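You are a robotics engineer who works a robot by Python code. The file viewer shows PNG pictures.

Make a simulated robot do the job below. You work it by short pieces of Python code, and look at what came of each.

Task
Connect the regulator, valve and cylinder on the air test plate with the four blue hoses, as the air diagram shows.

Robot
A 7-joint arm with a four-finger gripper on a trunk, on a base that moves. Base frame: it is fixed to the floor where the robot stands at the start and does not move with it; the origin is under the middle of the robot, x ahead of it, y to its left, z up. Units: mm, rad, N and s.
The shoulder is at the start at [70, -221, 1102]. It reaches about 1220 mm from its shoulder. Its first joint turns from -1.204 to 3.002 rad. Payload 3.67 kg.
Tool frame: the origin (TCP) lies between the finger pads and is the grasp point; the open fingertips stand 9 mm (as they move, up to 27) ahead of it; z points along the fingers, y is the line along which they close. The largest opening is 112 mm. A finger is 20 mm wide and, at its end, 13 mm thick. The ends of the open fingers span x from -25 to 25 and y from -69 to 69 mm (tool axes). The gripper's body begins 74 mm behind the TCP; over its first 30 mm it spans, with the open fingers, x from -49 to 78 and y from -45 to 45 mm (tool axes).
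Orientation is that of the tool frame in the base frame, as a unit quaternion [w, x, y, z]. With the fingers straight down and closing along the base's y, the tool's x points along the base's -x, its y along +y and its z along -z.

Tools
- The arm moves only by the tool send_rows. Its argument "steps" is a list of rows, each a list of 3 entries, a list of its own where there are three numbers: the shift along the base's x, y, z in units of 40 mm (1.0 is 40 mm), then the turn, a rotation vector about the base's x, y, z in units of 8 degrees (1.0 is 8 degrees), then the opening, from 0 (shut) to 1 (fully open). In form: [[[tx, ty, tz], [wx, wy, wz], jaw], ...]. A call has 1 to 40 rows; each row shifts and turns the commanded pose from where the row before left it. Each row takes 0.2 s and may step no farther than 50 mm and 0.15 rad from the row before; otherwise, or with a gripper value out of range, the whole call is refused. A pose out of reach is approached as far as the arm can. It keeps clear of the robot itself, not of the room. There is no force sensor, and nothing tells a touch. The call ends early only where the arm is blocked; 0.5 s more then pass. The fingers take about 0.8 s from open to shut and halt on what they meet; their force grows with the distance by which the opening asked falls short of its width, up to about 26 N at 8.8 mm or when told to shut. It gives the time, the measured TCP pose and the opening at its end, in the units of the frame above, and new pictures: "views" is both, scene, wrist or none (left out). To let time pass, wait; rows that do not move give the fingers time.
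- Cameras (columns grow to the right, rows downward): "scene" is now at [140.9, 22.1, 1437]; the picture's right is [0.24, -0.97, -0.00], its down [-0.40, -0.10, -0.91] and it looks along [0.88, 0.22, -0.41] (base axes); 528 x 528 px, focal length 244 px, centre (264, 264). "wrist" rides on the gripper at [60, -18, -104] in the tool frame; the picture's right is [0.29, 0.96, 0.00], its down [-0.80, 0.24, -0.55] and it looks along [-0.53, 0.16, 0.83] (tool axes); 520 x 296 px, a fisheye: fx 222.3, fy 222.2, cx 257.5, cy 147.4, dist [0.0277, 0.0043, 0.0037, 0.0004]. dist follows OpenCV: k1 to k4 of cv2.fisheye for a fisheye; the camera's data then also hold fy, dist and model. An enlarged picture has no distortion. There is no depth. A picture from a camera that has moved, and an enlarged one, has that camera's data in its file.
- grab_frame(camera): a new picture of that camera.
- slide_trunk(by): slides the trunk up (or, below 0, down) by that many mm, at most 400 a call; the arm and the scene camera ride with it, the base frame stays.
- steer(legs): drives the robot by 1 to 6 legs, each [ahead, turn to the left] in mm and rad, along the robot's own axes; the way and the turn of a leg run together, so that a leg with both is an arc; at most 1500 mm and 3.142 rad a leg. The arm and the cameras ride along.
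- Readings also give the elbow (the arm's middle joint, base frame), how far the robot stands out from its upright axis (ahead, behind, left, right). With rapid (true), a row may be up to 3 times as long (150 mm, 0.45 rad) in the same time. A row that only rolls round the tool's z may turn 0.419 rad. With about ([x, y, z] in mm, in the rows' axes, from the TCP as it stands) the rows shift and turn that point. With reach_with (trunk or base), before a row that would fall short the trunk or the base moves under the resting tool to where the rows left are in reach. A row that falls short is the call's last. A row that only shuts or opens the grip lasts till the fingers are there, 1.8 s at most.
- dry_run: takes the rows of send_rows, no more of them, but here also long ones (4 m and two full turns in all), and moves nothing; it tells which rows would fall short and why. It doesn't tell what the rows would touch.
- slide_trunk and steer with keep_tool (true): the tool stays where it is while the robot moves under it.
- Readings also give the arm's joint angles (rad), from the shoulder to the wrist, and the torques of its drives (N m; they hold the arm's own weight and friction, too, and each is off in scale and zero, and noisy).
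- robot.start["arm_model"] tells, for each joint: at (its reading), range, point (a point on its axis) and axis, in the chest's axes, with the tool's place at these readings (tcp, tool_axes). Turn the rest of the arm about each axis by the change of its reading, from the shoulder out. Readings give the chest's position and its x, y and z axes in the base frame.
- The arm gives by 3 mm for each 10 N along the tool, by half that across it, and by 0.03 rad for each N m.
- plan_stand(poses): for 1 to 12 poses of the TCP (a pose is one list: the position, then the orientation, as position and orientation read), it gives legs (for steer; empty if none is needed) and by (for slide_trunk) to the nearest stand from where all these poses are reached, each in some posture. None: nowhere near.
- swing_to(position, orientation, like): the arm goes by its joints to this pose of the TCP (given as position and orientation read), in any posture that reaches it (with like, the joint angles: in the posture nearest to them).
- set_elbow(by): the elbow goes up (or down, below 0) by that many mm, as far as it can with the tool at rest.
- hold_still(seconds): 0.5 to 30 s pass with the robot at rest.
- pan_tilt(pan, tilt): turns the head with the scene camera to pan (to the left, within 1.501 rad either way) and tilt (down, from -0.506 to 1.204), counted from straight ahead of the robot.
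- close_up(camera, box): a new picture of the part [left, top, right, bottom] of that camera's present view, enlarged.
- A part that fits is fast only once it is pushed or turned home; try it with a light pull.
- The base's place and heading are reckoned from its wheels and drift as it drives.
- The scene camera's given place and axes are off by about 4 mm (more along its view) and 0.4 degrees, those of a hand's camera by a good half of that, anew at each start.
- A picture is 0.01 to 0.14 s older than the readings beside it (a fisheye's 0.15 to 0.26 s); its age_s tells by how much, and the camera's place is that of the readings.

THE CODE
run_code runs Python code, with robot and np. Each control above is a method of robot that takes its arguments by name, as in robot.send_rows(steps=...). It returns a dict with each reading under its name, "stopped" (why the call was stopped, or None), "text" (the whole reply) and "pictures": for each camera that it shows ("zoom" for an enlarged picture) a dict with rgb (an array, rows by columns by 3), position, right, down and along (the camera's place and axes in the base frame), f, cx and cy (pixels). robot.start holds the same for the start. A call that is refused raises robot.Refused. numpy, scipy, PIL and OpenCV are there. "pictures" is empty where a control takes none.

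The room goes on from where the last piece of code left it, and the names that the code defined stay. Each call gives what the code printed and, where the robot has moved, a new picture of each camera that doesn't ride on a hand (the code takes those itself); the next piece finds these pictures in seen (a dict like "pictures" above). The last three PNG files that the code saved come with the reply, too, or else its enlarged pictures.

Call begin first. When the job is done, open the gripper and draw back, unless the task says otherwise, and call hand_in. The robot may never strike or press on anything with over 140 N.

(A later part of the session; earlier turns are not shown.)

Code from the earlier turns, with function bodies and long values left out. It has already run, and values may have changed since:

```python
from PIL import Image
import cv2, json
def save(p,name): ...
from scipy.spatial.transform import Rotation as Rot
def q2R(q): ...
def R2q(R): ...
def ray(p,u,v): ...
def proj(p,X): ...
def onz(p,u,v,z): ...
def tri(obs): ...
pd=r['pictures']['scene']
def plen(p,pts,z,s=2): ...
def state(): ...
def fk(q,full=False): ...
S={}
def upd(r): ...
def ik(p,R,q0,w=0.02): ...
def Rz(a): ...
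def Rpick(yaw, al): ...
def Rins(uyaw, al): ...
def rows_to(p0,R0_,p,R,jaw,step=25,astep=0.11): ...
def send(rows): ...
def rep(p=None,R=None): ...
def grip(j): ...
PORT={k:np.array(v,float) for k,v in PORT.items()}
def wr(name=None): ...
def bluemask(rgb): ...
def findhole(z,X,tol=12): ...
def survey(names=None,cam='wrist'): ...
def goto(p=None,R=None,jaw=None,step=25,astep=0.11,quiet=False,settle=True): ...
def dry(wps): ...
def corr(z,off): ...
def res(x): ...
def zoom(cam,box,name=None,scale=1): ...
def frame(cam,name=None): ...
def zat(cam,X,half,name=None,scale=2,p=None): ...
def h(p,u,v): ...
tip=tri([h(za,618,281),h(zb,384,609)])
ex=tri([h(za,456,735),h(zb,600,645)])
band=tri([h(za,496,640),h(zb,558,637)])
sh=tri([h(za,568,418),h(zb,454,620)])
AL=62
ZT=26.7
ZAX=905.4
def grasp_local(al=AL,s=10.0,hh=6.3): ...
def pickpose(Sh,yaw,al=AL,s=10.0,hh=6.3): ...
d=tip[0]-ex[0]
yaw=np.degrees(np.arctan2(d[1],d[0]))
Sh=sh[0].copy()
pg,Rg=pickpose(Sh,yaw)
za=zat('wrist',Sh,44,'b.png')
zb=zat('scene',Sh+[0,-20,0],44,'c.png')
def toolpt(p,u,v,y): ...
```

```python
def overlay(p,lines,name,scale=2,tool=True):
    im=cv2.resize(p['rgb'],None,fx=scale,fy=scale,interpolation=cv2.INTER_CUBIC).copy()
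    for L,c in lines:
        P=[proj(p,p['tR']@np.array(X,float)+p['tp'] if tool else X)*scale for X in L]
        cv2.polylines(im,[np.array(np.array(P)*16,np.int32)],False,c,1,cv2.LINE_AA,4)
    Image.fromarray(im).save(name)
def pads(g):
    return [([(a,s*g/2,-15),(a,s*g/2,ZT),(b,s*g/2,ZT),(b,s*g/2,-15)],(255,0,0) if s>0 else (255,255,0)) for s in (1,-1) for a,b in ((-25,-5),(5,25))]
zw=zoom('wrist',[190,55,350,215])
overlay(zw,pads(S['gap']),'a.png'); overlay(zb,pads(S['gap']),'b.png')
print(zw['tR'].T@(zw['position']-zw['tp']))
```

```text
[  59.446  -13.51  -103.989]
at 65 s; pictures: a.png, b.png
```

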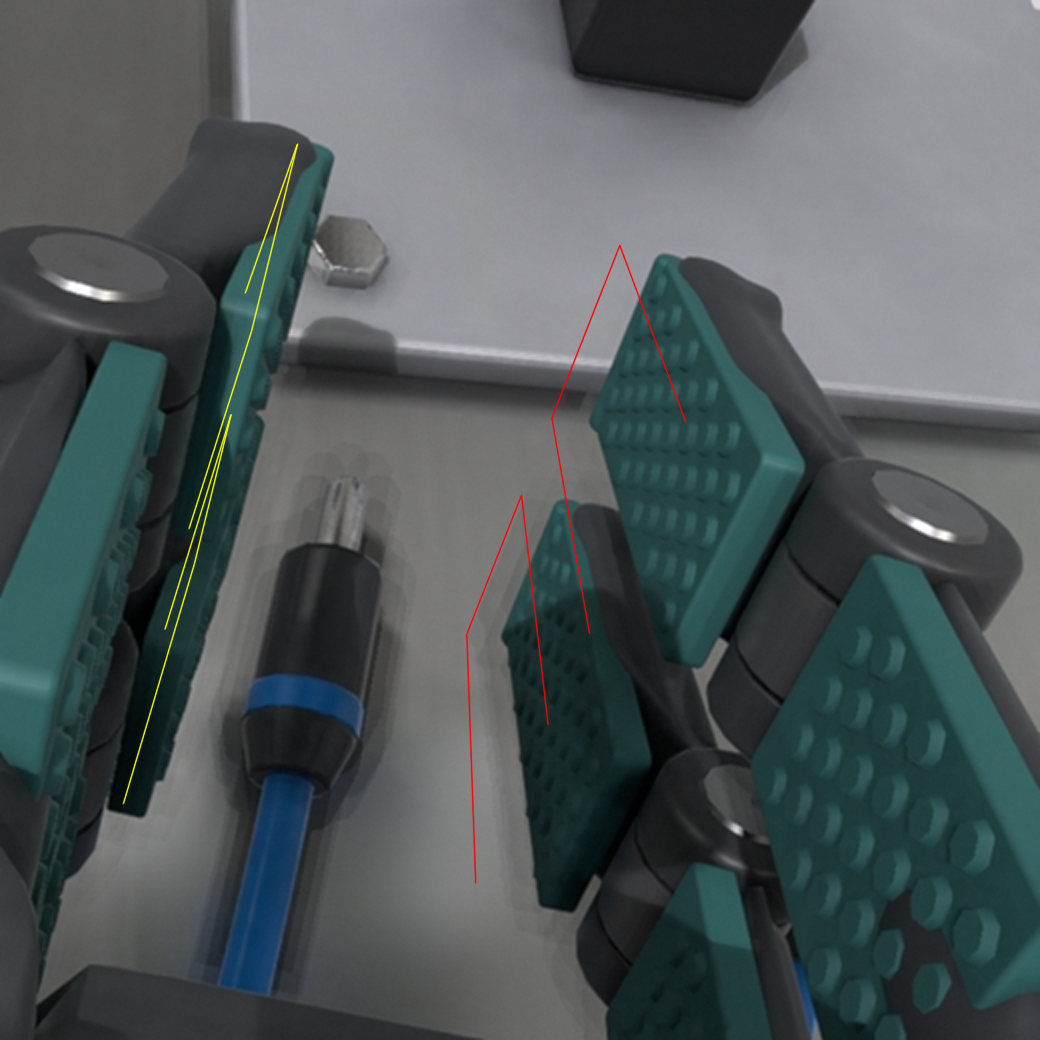

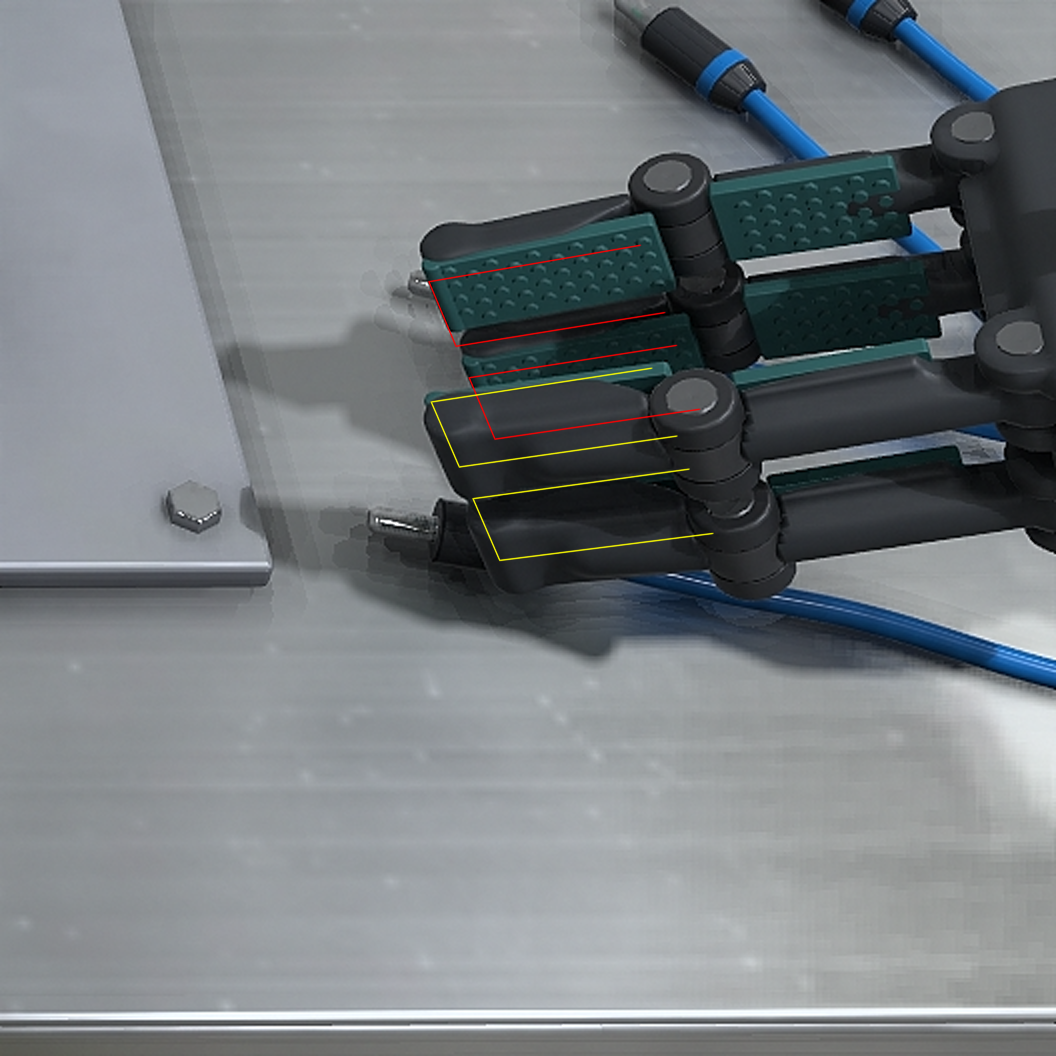

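```python
Sh=np.array([804.6,199.9,ZAX]); pg,Rg=pickpose(Sh,77.0)
pg=pg-Rg[:,1]*1.0
goto(pg+[0,0,6],Rg,step=5); print(S['tau'])
goto(pg+[0,0,2],Rg,step=2); print(S['tau'])
goto(pg,Rg,step=2); print(S['tau'])
zb=zat('scene',Sh+[0,-10,0],44,'a.png')
grip(0.0); print(S['tau']); rep(pg,Rg)
zw=zoom('wrist',[190,55,350,215],'b.png',2)
zb=zat('scene',Sh+[0,-10,0],44,'c.png')
```

```text
p [799.3 179.7 940.2] gap 33.6 q [ 2.697  1.517  0.295  2.337 -0.738 -0.628  2.056] trunk 1097.9 err [0.587 0.853 0.491] [-0.307 -0.097  0.139]
[ 12.53 -32.41  18.59   2.02   1.03   0.35   0.03]
p [797.3 179.7 935.5] gap 33.6 q [ 2.69   1.517  0.29   2.337 -0.738 -0.621  2.044] trunk 1097.9 err [-1.413  0.853 -0.209] [-0.307 -0.097  0.139]
[ 12.91 -32.5   19.3    1.15   1.08   0.21   0.34]
p [797.4 179.6 935.2] gap 33.6 q [ 2.686  1.518  0.29   2.335 -0.731 -0.621  2.037] trunk 1098.0 err [-1.313  0.753  1.491] [-0.086 -0.122  0.132]
[  9.31 -32.56  15.11   1.62   0.24   0.09   0.14]
gap 14.1
[ 11.56 -32.22  15.94   1.33   0.61   0.27   0.13]
p [796.5 178.6 934.6] gap 14.1 q [ 2.688  1.517  0.29   2.337 -0.733 -0.621  2.042] trunk 1097.8 err [-2.213 -0.247  0.891] [-0.329 -0.038 -0.123]
at 68 s; pictures: scene, a.png, b.png, c.png
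```

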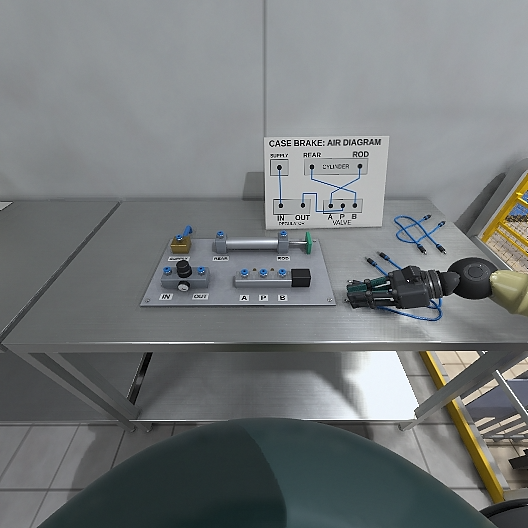

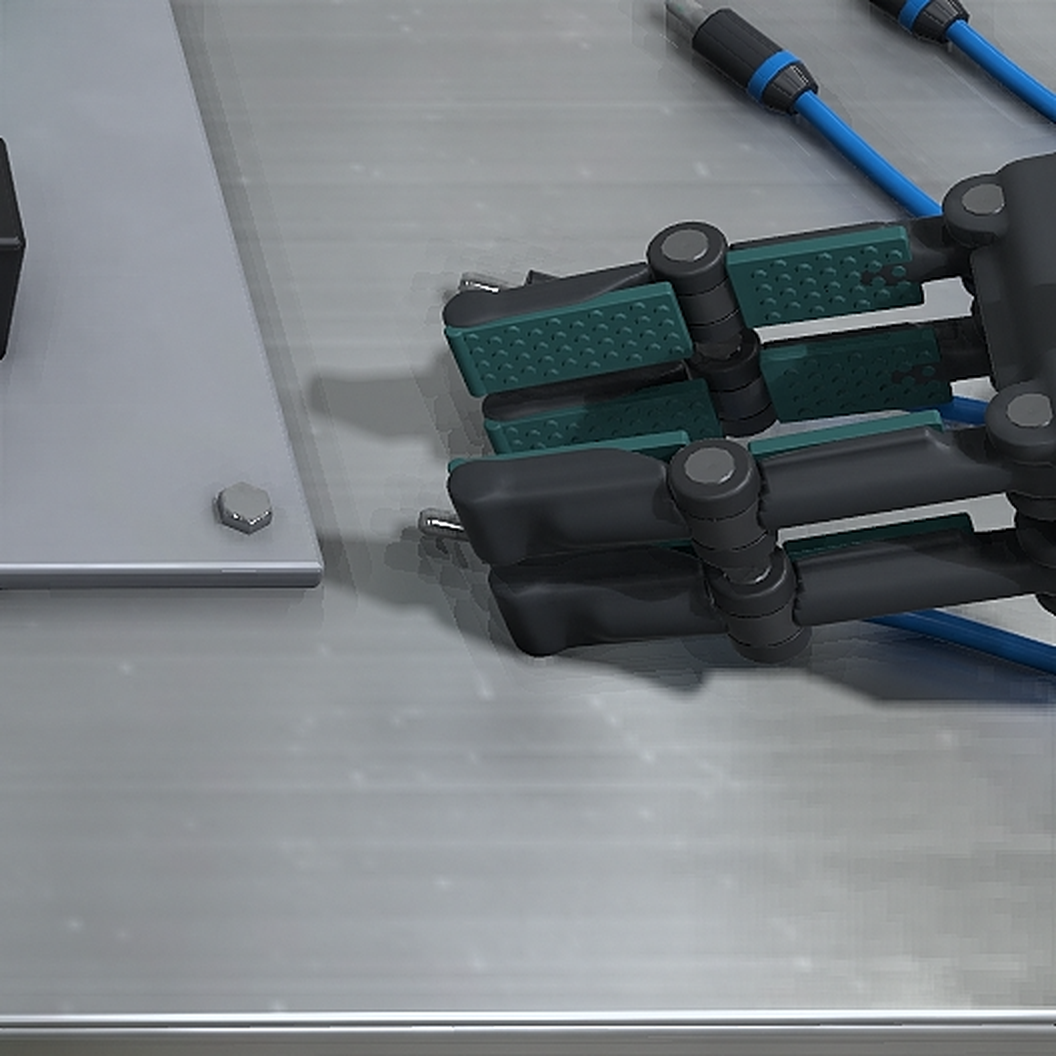

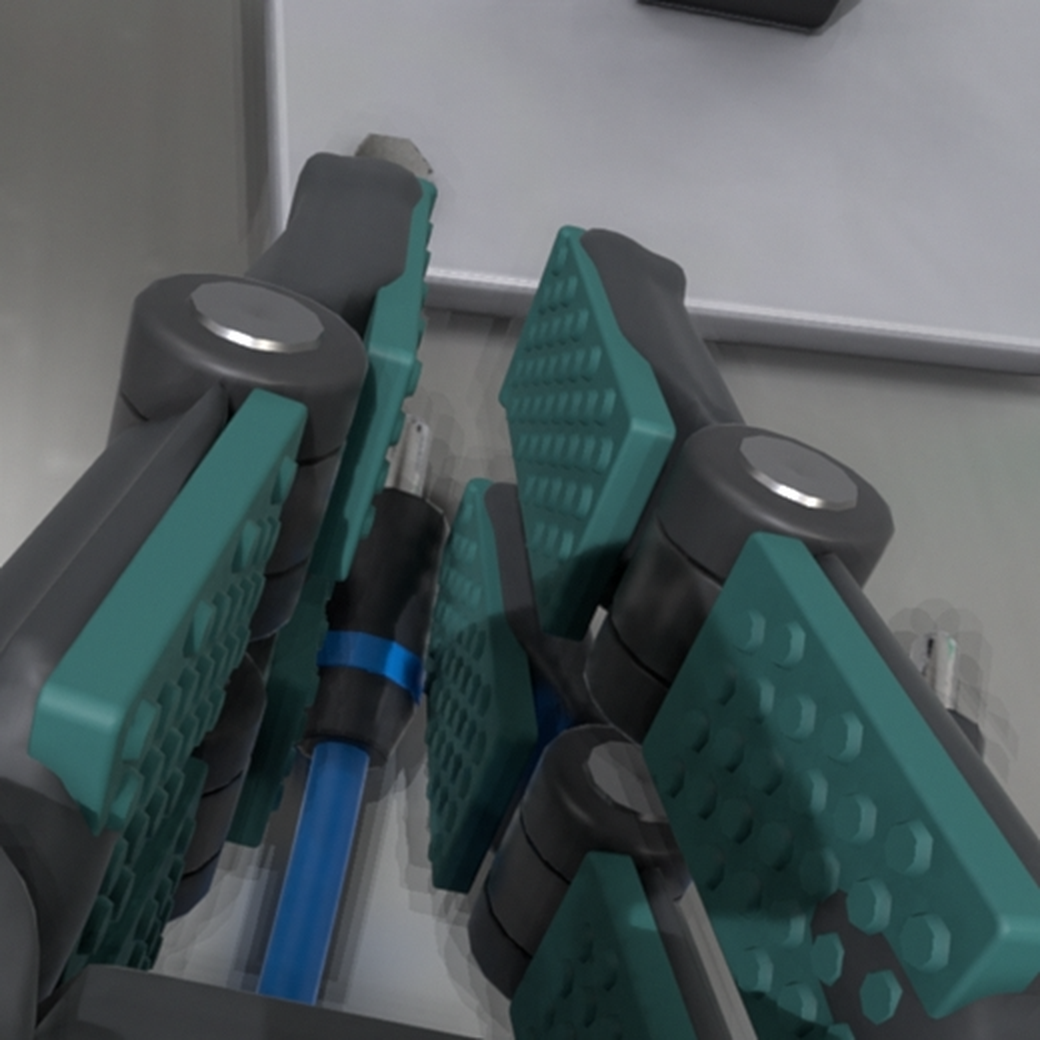

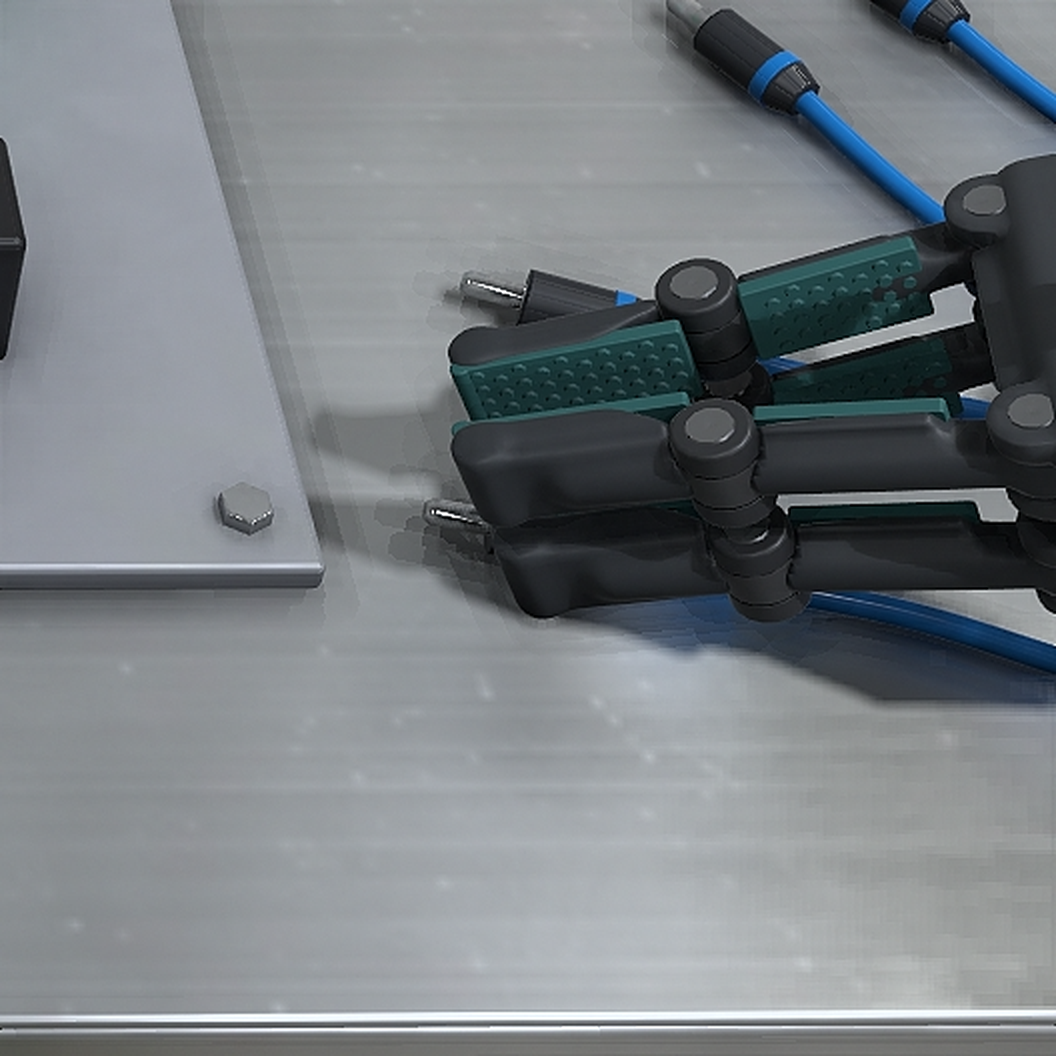

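```python
goto(pg+[0,0,15],Rg,step=5); goto(pg+[0,0,90],Rg,step=15)
g,dl=grasp_local()
zw=zoom('wrist',[205,95,293,183],'b.png',2)
zb=zat('scene',S['p']+S['R']@g,44,'c.png')
zc=zoom('scene',[300,190,480,370],'a.png',2)
```

```text
p [798.7 180.2 949.2] gap 14.1 q [ 2.716  1.52   0.298  2.339 -0.742 -0.641  2.079] trunk 1097.9 err [-0.013  1.353  0.491] [-0.497  0.079  0.028]
p [ 799.   179.2 1023.3] gap 14.1 q [ 2.798  1.538  0.414  2.34  -0.744 -0.75   2.246] trunk 1093.8 err [ 0.287  0.353 -0.409] [-0.497  0.079  0.028]
at 71 s; pictures: scene, b.png, c.png, a.png
```

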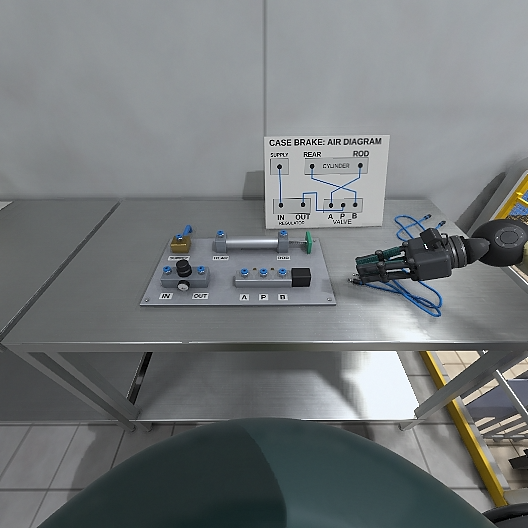

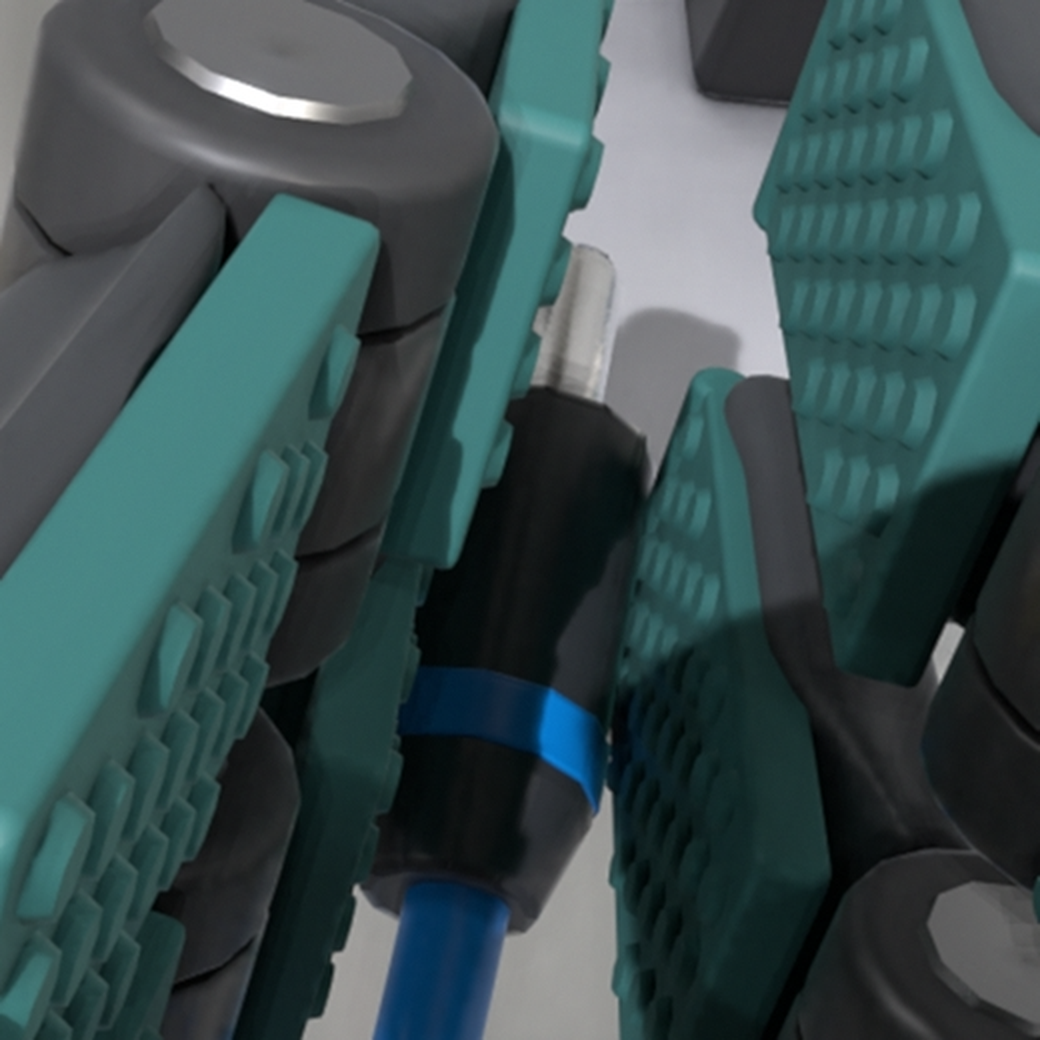

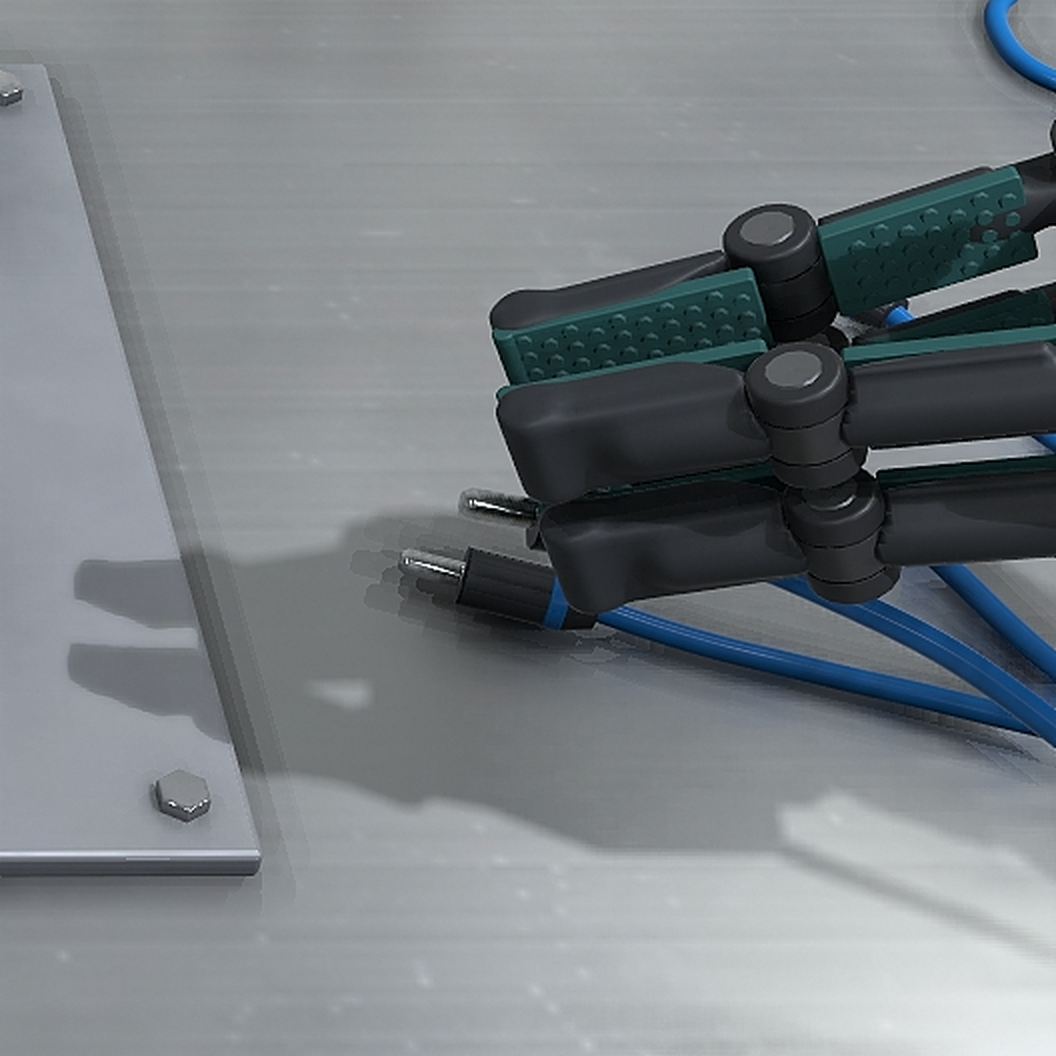

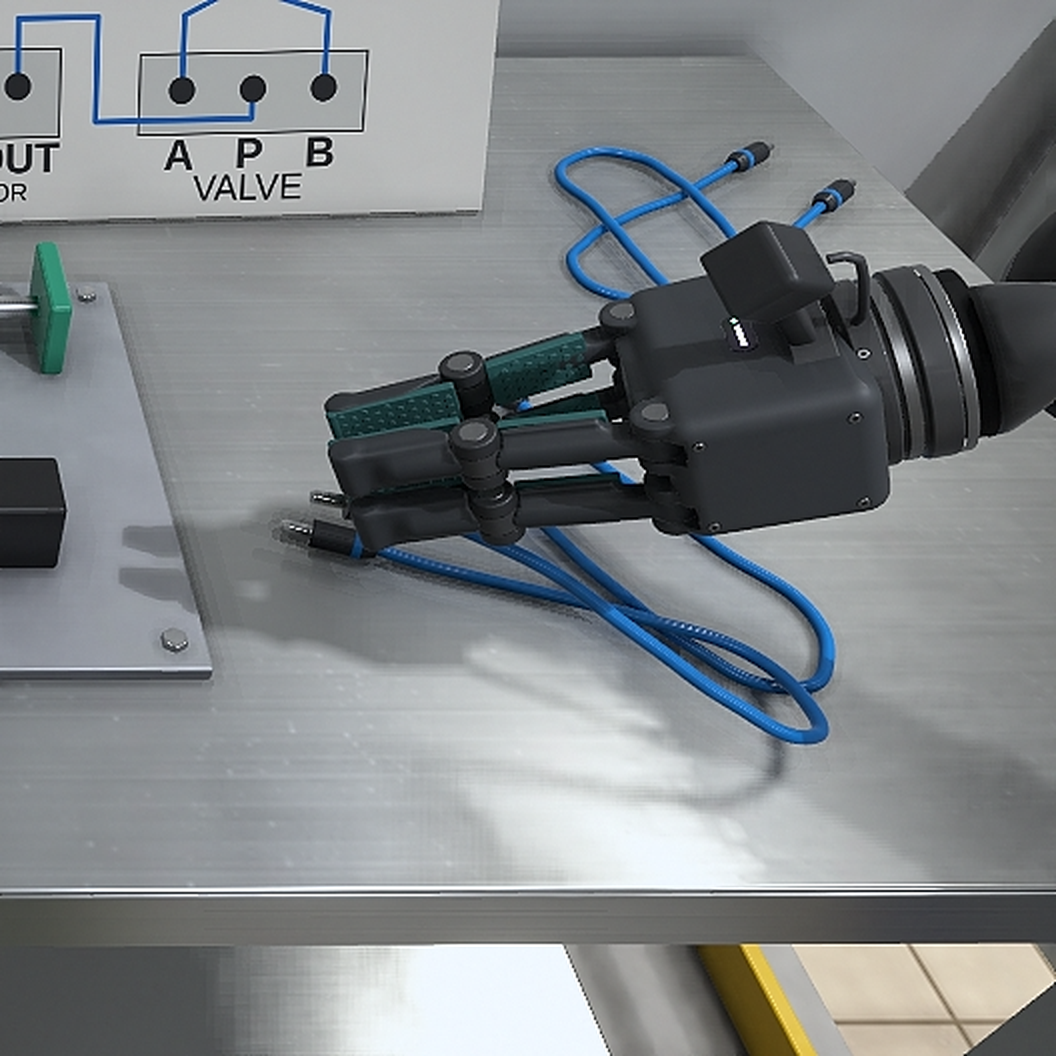

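```python
def intool(X,p): return p['tR'].T@(X-p['tp'])
T,e=tri([h(zw,585,250),h(zb,459,503)]); print(T,e,intool(T,zw),'expected',g+15*dl)
T2,e=tri([h(zw,566,395),h(zb,530,514)]); print(T2,e,intool(T2,zw))
print(toolpt(zb,459/2,503/2,0),toolpt(zb,530/2,514/2,0))
def path(wps,g,jaw=None,step=20,astep=0.09,go=True):
    # move the tool-fixed point g through waypoints (point, R)
    if jaw is not None: S['jaw']=jaw
    p0,R_=S['pc'].copy(),S['Rc'].copy(); rows=[]
    for X,R in wps:
        X0=p0+R_@g; Ra=R_.copy(); rv=Rot.from_matrix(R@Ra.T).as_rotvec(); X=np.array(X,float)
        n=int(max(1,np.ceil(np.linalg.norm(X-X0)/step),np.ceil(np.linalg.norm(rv)/astep)))
        for i in range(1,n+1):
            Ri=Rot.from_rotvec(rv*i/n).as_matrix()@Ra; pi=X0+(X-X0)*i/n-Ri@g
            rows+=rows_to(p0,R_,pi,Ri,S['jaw'],48,0.145); p0,R_=pi,Ri
    if not go:
        dry([(np.array(X)-R@g,R) for X,R in wps]); return
    rows+=[[[0,0,0],[0,0,0],float(S['jaw'])]]*2
    ok=send(rows)
    if ok: S['pc'],S['Rc']=p0,R_
    else: S['pc']=S['p'].copy(); S['Rc']=S['R'].copy(); print(S['r']['text'])
    rep(p0,R_); print('elbow',S['r']['elbow'],'tau',S['tau']); return ok
wps=[([850,220,1040],Rpick(78,30)),([920,270,1050],Rins(80,AL))]
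path(wps+[(PORT['ROD']+[0,0,50],Rins(80,AL)),(PORT['ROD'],Rins(80,AL))],g,go=False)
path(wps,g)
zc=zoom('scene',[240,150,480,390],'a.png',2)
```

```text
[809.741 212.602 996.076] [0.33, 0.33] [-7.243  2.952 43.715] expected [-7.701  0.    45.816]
[806.658 200.392 997.219] [1.2, 1.2] [-12.247   2.69   32.105]
[-4.922  0.    43.031] [-11.27    0.     31.383]
every row is in reach
p [ 922.7  299.1 1071.6] gap 14.1 q [ 2.588  0.175  0.593  1.88  -0.824 -1.363  2.658] trunk 1101.4 err [-2.216  1.221 -0.238] [-0.363 -0.159  0.18 ]
elbow [643.5, 125.2, 1524.7] tau [29.03  5.15  8.15 -9.   -0.28 -0.54  0.28]
at 76 s; pictures: scene, a.png
```

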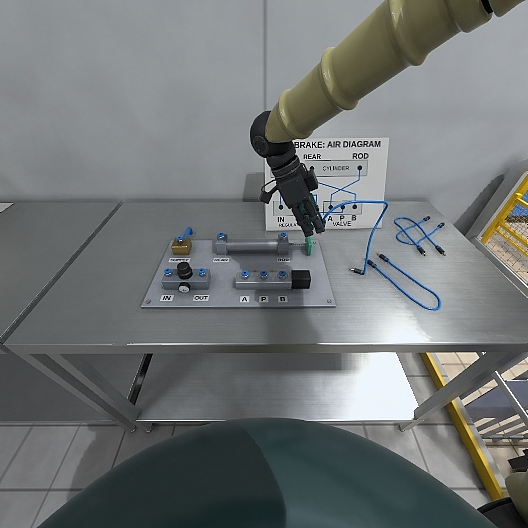

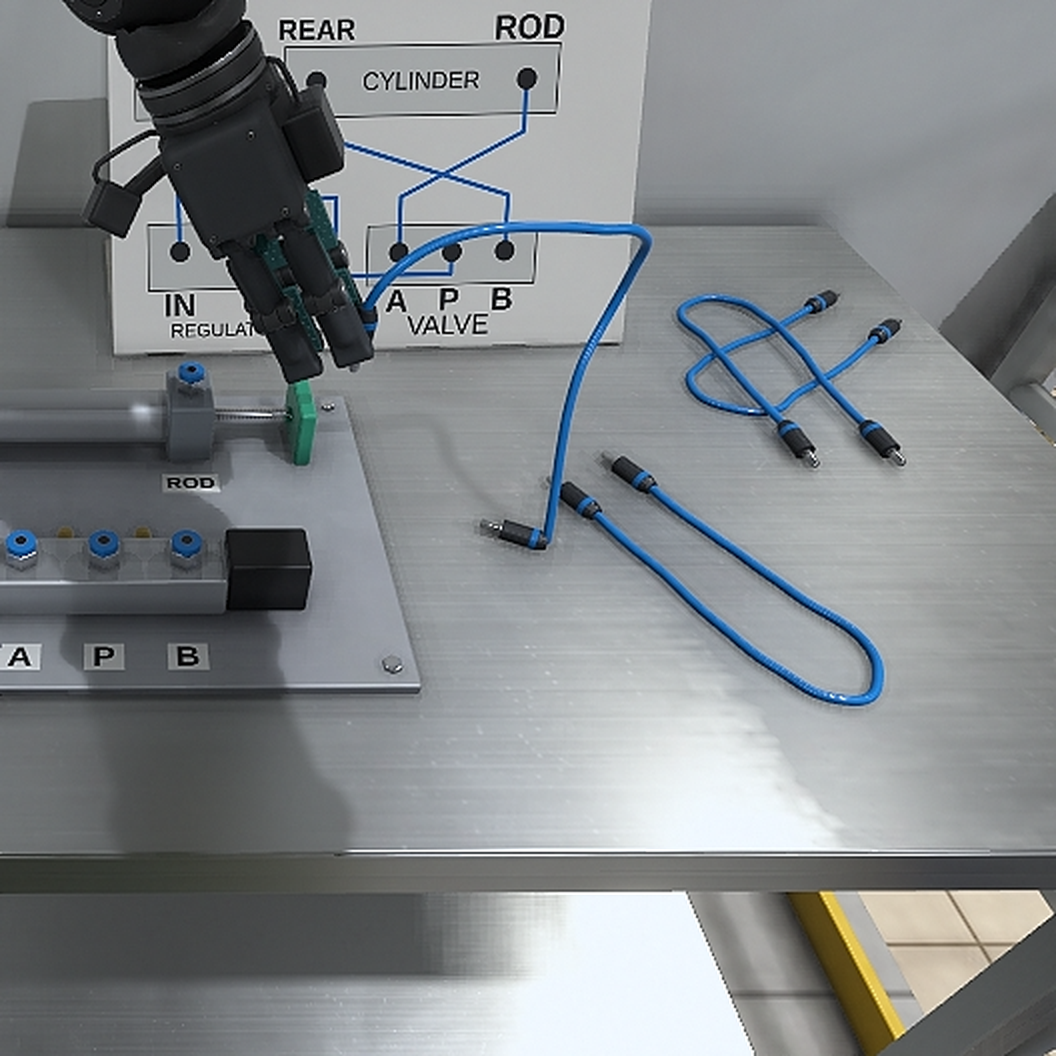

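```python
gt=np.array([-7.0,2.0,44.2])  # stem tip in tool frame
Ri=Rins(80,AL); Pp=PORT['ROD']
path([(Pp+[0,0,45],Ri),(Pp+[0,0,20],Ri)],gt,step=15)
zw=zoom('wrist',[205,80,293,168],'b.png',2)
zb=zat('scene',Pp+[0,0,15],30,'c.png')
zc=zoom('scene',[240,150,480,390],'a.png',2)
```

```text
p [1019.8  389.3 1028.4] gap 14.1 q [ 2.382  0.012  0.627  1.564 -0.796 -1.412  2.625] trunk 1101.1 err [-0.274  1.294  0.739] [-0.349 -0.003  0.141]
elbow [723.8, 211.8, 1457.2] tau [35.06 10.41  8.51 -8.54 -0.3  -0.67  0.19]
at 80 s; pictures: scene, b.png, c.png, a.png
```

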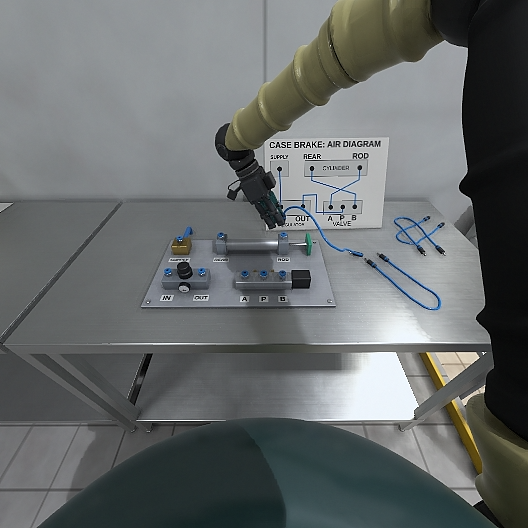

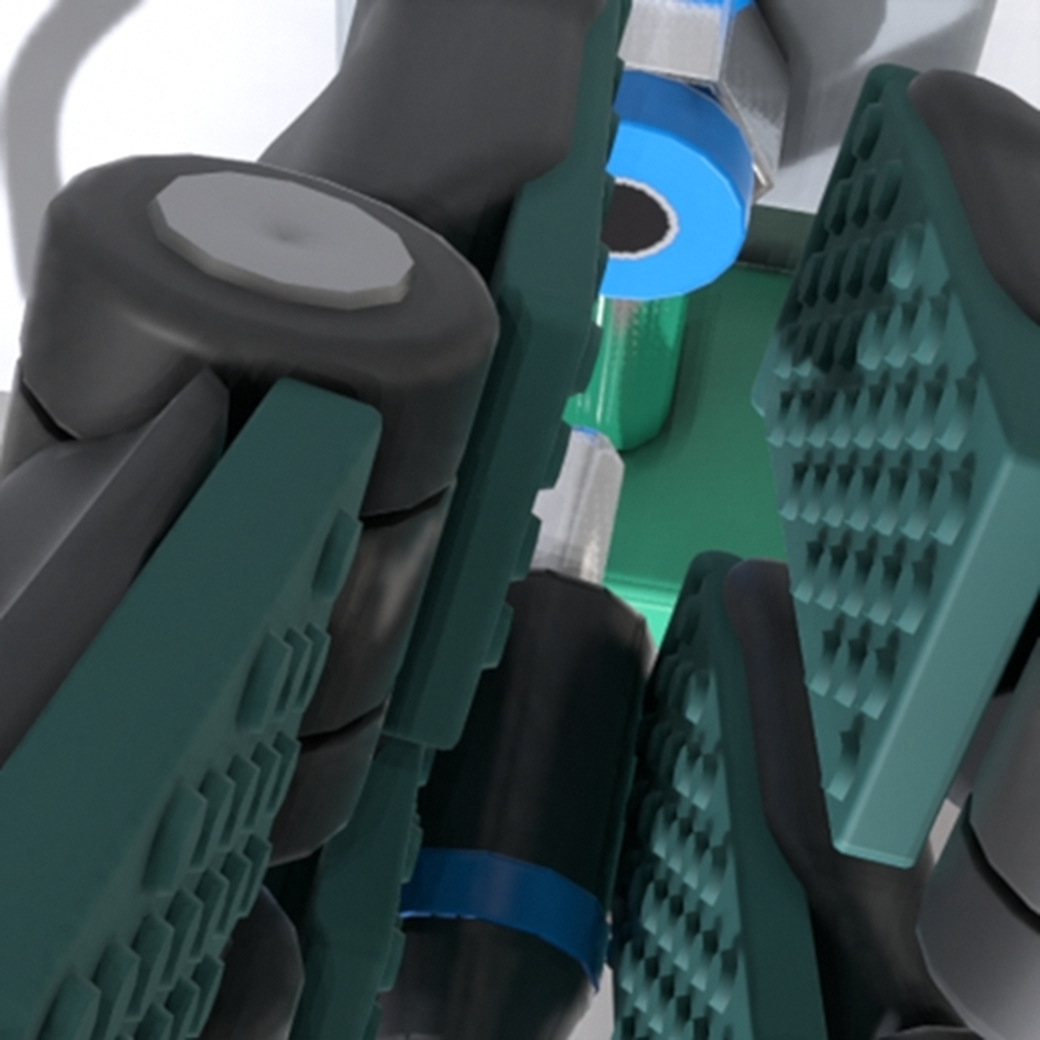

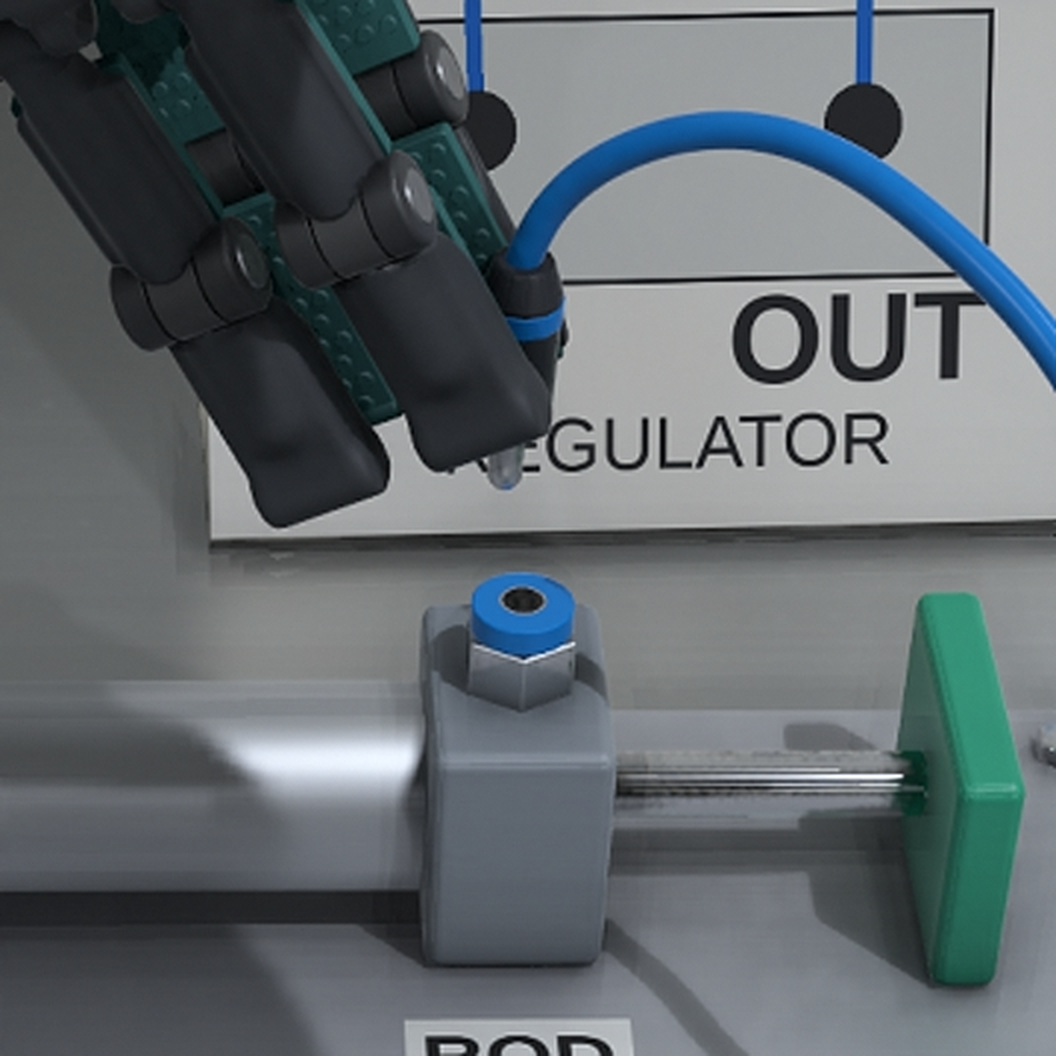

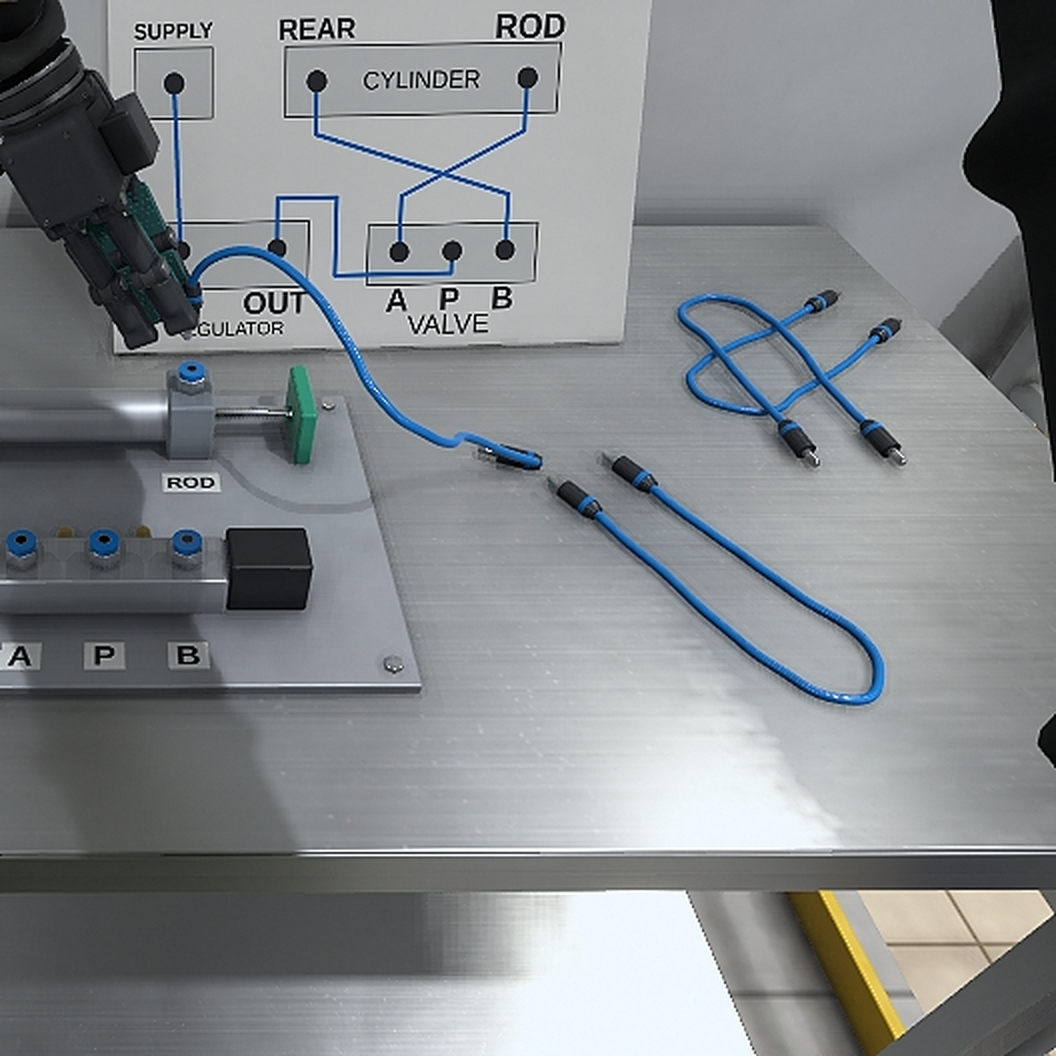

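```python
def rel(zw,zb,hw,hb,feats,Pp):
    # shift each camera so that the hole projects exactly, then triangulate the features
    out=[]; cams=[]
    for z,uv in ((zw,hw),(zb,hb)):
        o,d=ray(z,uv[0]/2,uv[1]/2); v=Pp-o; e=v-d*(v@d); z2=dict(z); z2['position']=z['position']+e; cams.append(z2); print('cam shift',e)
    for a,b in feats:
        X,e=tri([h(cams[0],*a),h(cams[1],*b)]); print('feature - hole',X-Pp,e); out.append(X-Pp)
    return out,cams
o_,cams=rel(zw,zb,(626,218),(523,600),[((583,452),(505,478))],Pp)
# hose exit: wrist picture of the earlier view has it at (455,905) in the box shifted by 15 px
zw2=zoom('wrist',[205,95,293,183],'a.png',2)
X,e=tri([h(zw2,455,905),h(zb,526,264)]); X2,e2=tri([h(zw,583,452),h(zb,505,478)]); d=(X2-X); print(X,e,X2,e2,np.linalg.norm(d),d/np.linalg.norm(d))
```

```text
cam shift [-0.296  2.888 -3.235]
cam shift [ 0.041 -0.008  0.058]
feature - hole [ 0.531  4.689 24.27 ] [0.65, 0.65]
[1016.736  363.85  1040.736] [1.44, 1.44] [1017.333  364.849  998.55 ] [1.39, 1.39] 42.20194081360792 [ 0.014  0.024 -1.   ]
at 80 s; pictures: a.png
```

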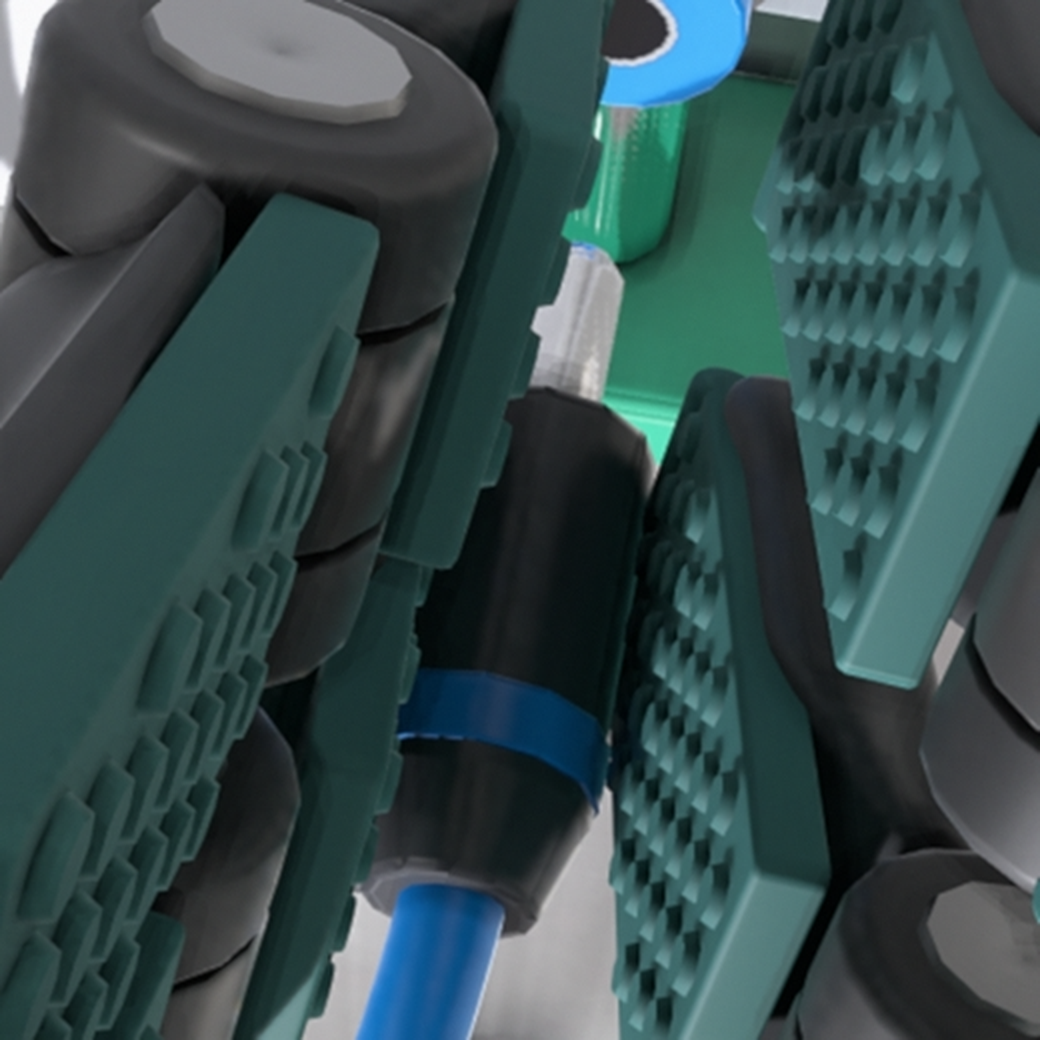

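```python
def cur(g): return S['pc']+S['Rc']@g
def Rv(v): return Rot.from_rotvec(np.radians(v)).as_matrix()
Ri=Rv([-1.4,0.5,0])@S['Rc']; print(Rv([-1.4,0.5,0])@np.array([0.014,0.024,-1]))
path([(cur(gt)+[-0.5,-4.5,-5],Ri),(cur(gt)+[-0.5,-4.5,-18],Ri)],gt,step=5)
zw=zoom('wrist',[205,80,293,168],'b.png',2)
zb=zat('scene',Pp+[0,0,15],22,'c.png')
```

```text
[ 0.005 -0.    -1.   ]
p [1019.   384.1 1008.7] gap 14.1 q [ 2.363  0.002  0.613  1.569 -0.808 -1.405  2.635] trunk 1101.8 err [-0.883 -0.271 -0.268] [-0.239  0.084  0.024]
elbow [731.7, 216.9, 1451.2] tau [33.42  9.96  8.56 -8.76 -0.28 -0.56  0.2 ]
at 81 s; pictures: scene, b.png, c.png
```

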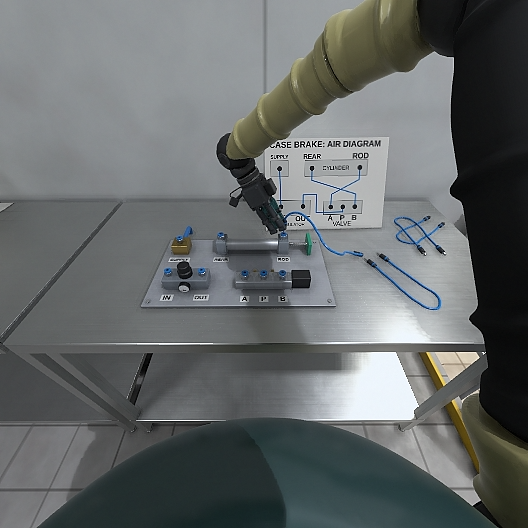

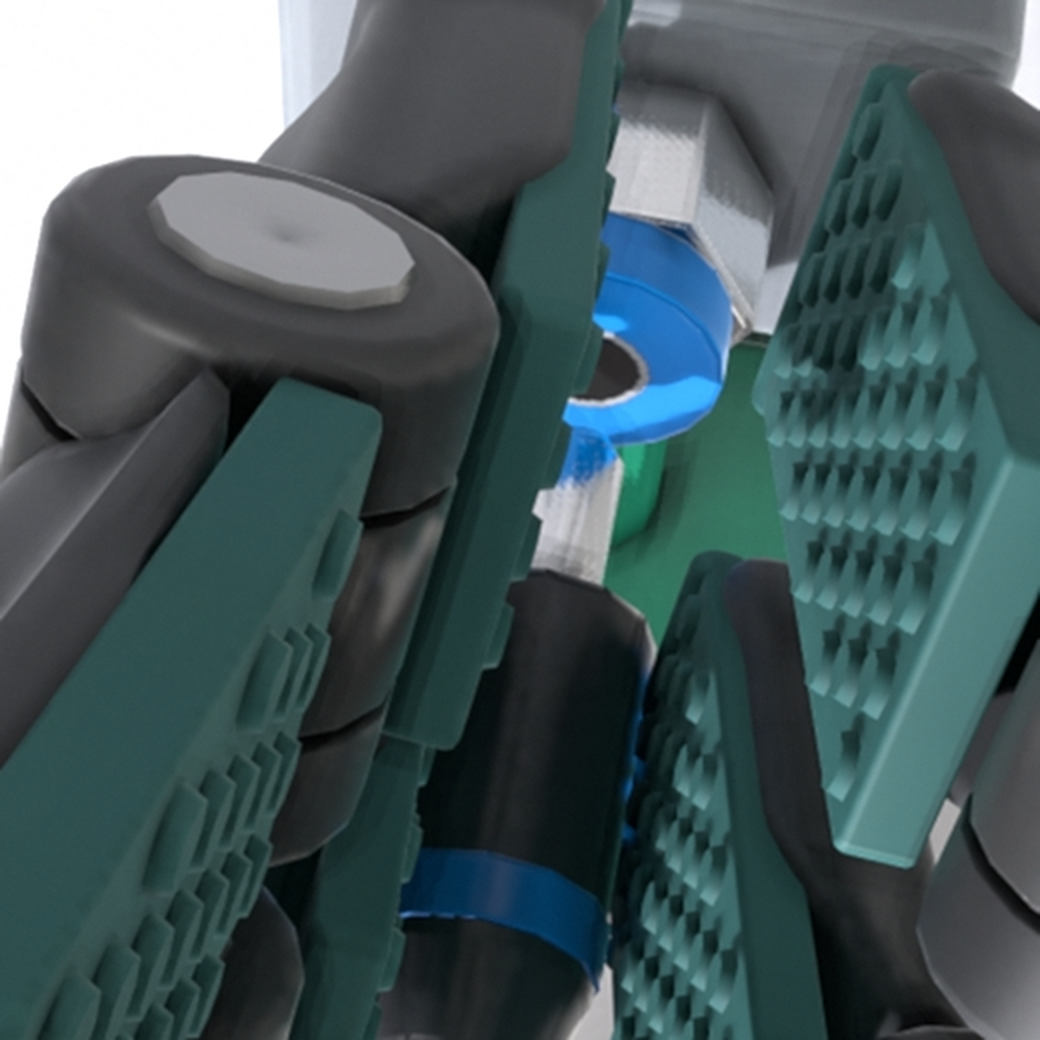

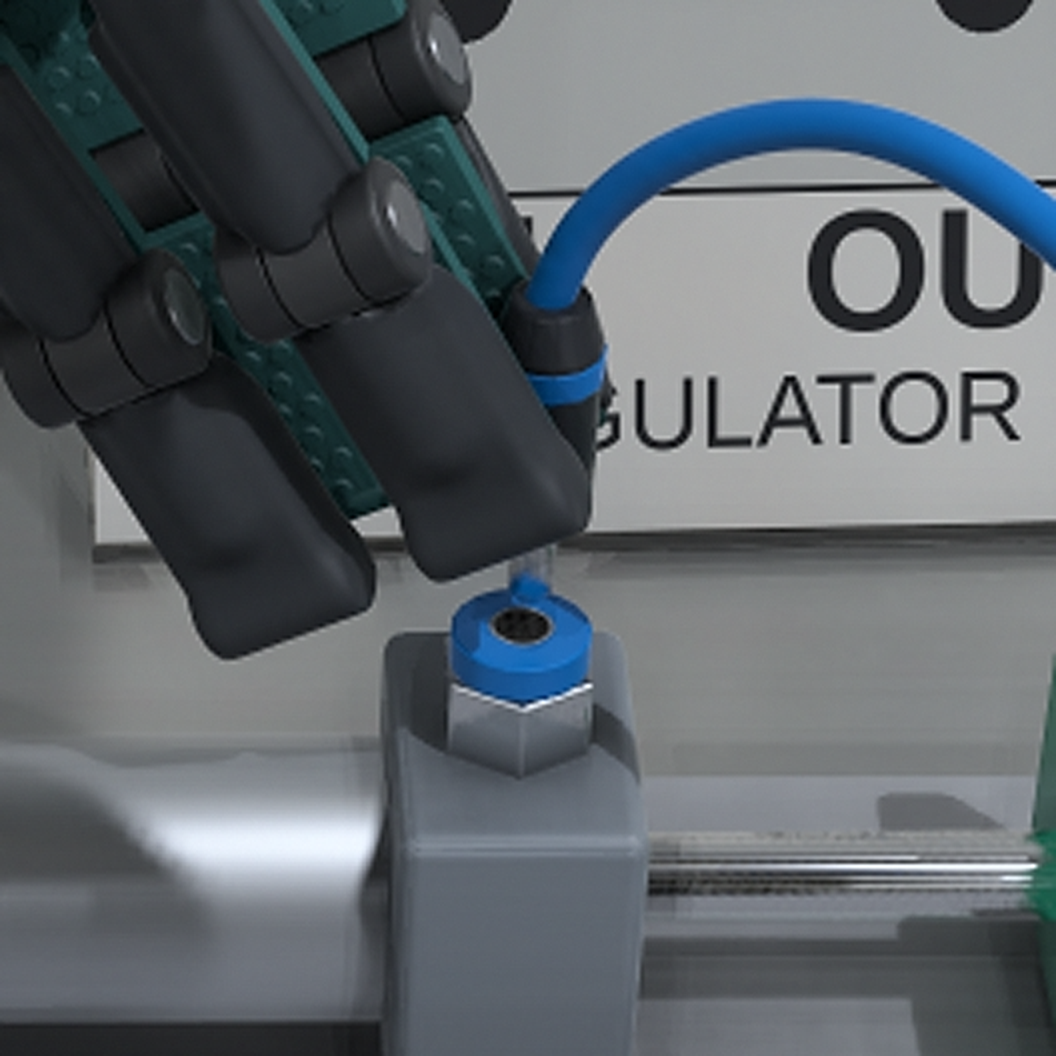

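```python
o_,cams=rel(zw,zb,(594,366),(522,625),[((583,452),(530,588))],Pp)
```

```text
cam shift [-0.609  0.977 -1.254]
cam shift [ 0.004  0.153 -0.015]
feature - hole [ 0.231 -0.84   5.791] [0.23, 0.23]
at 81 s; pictures: none, as the robot has not moved
```

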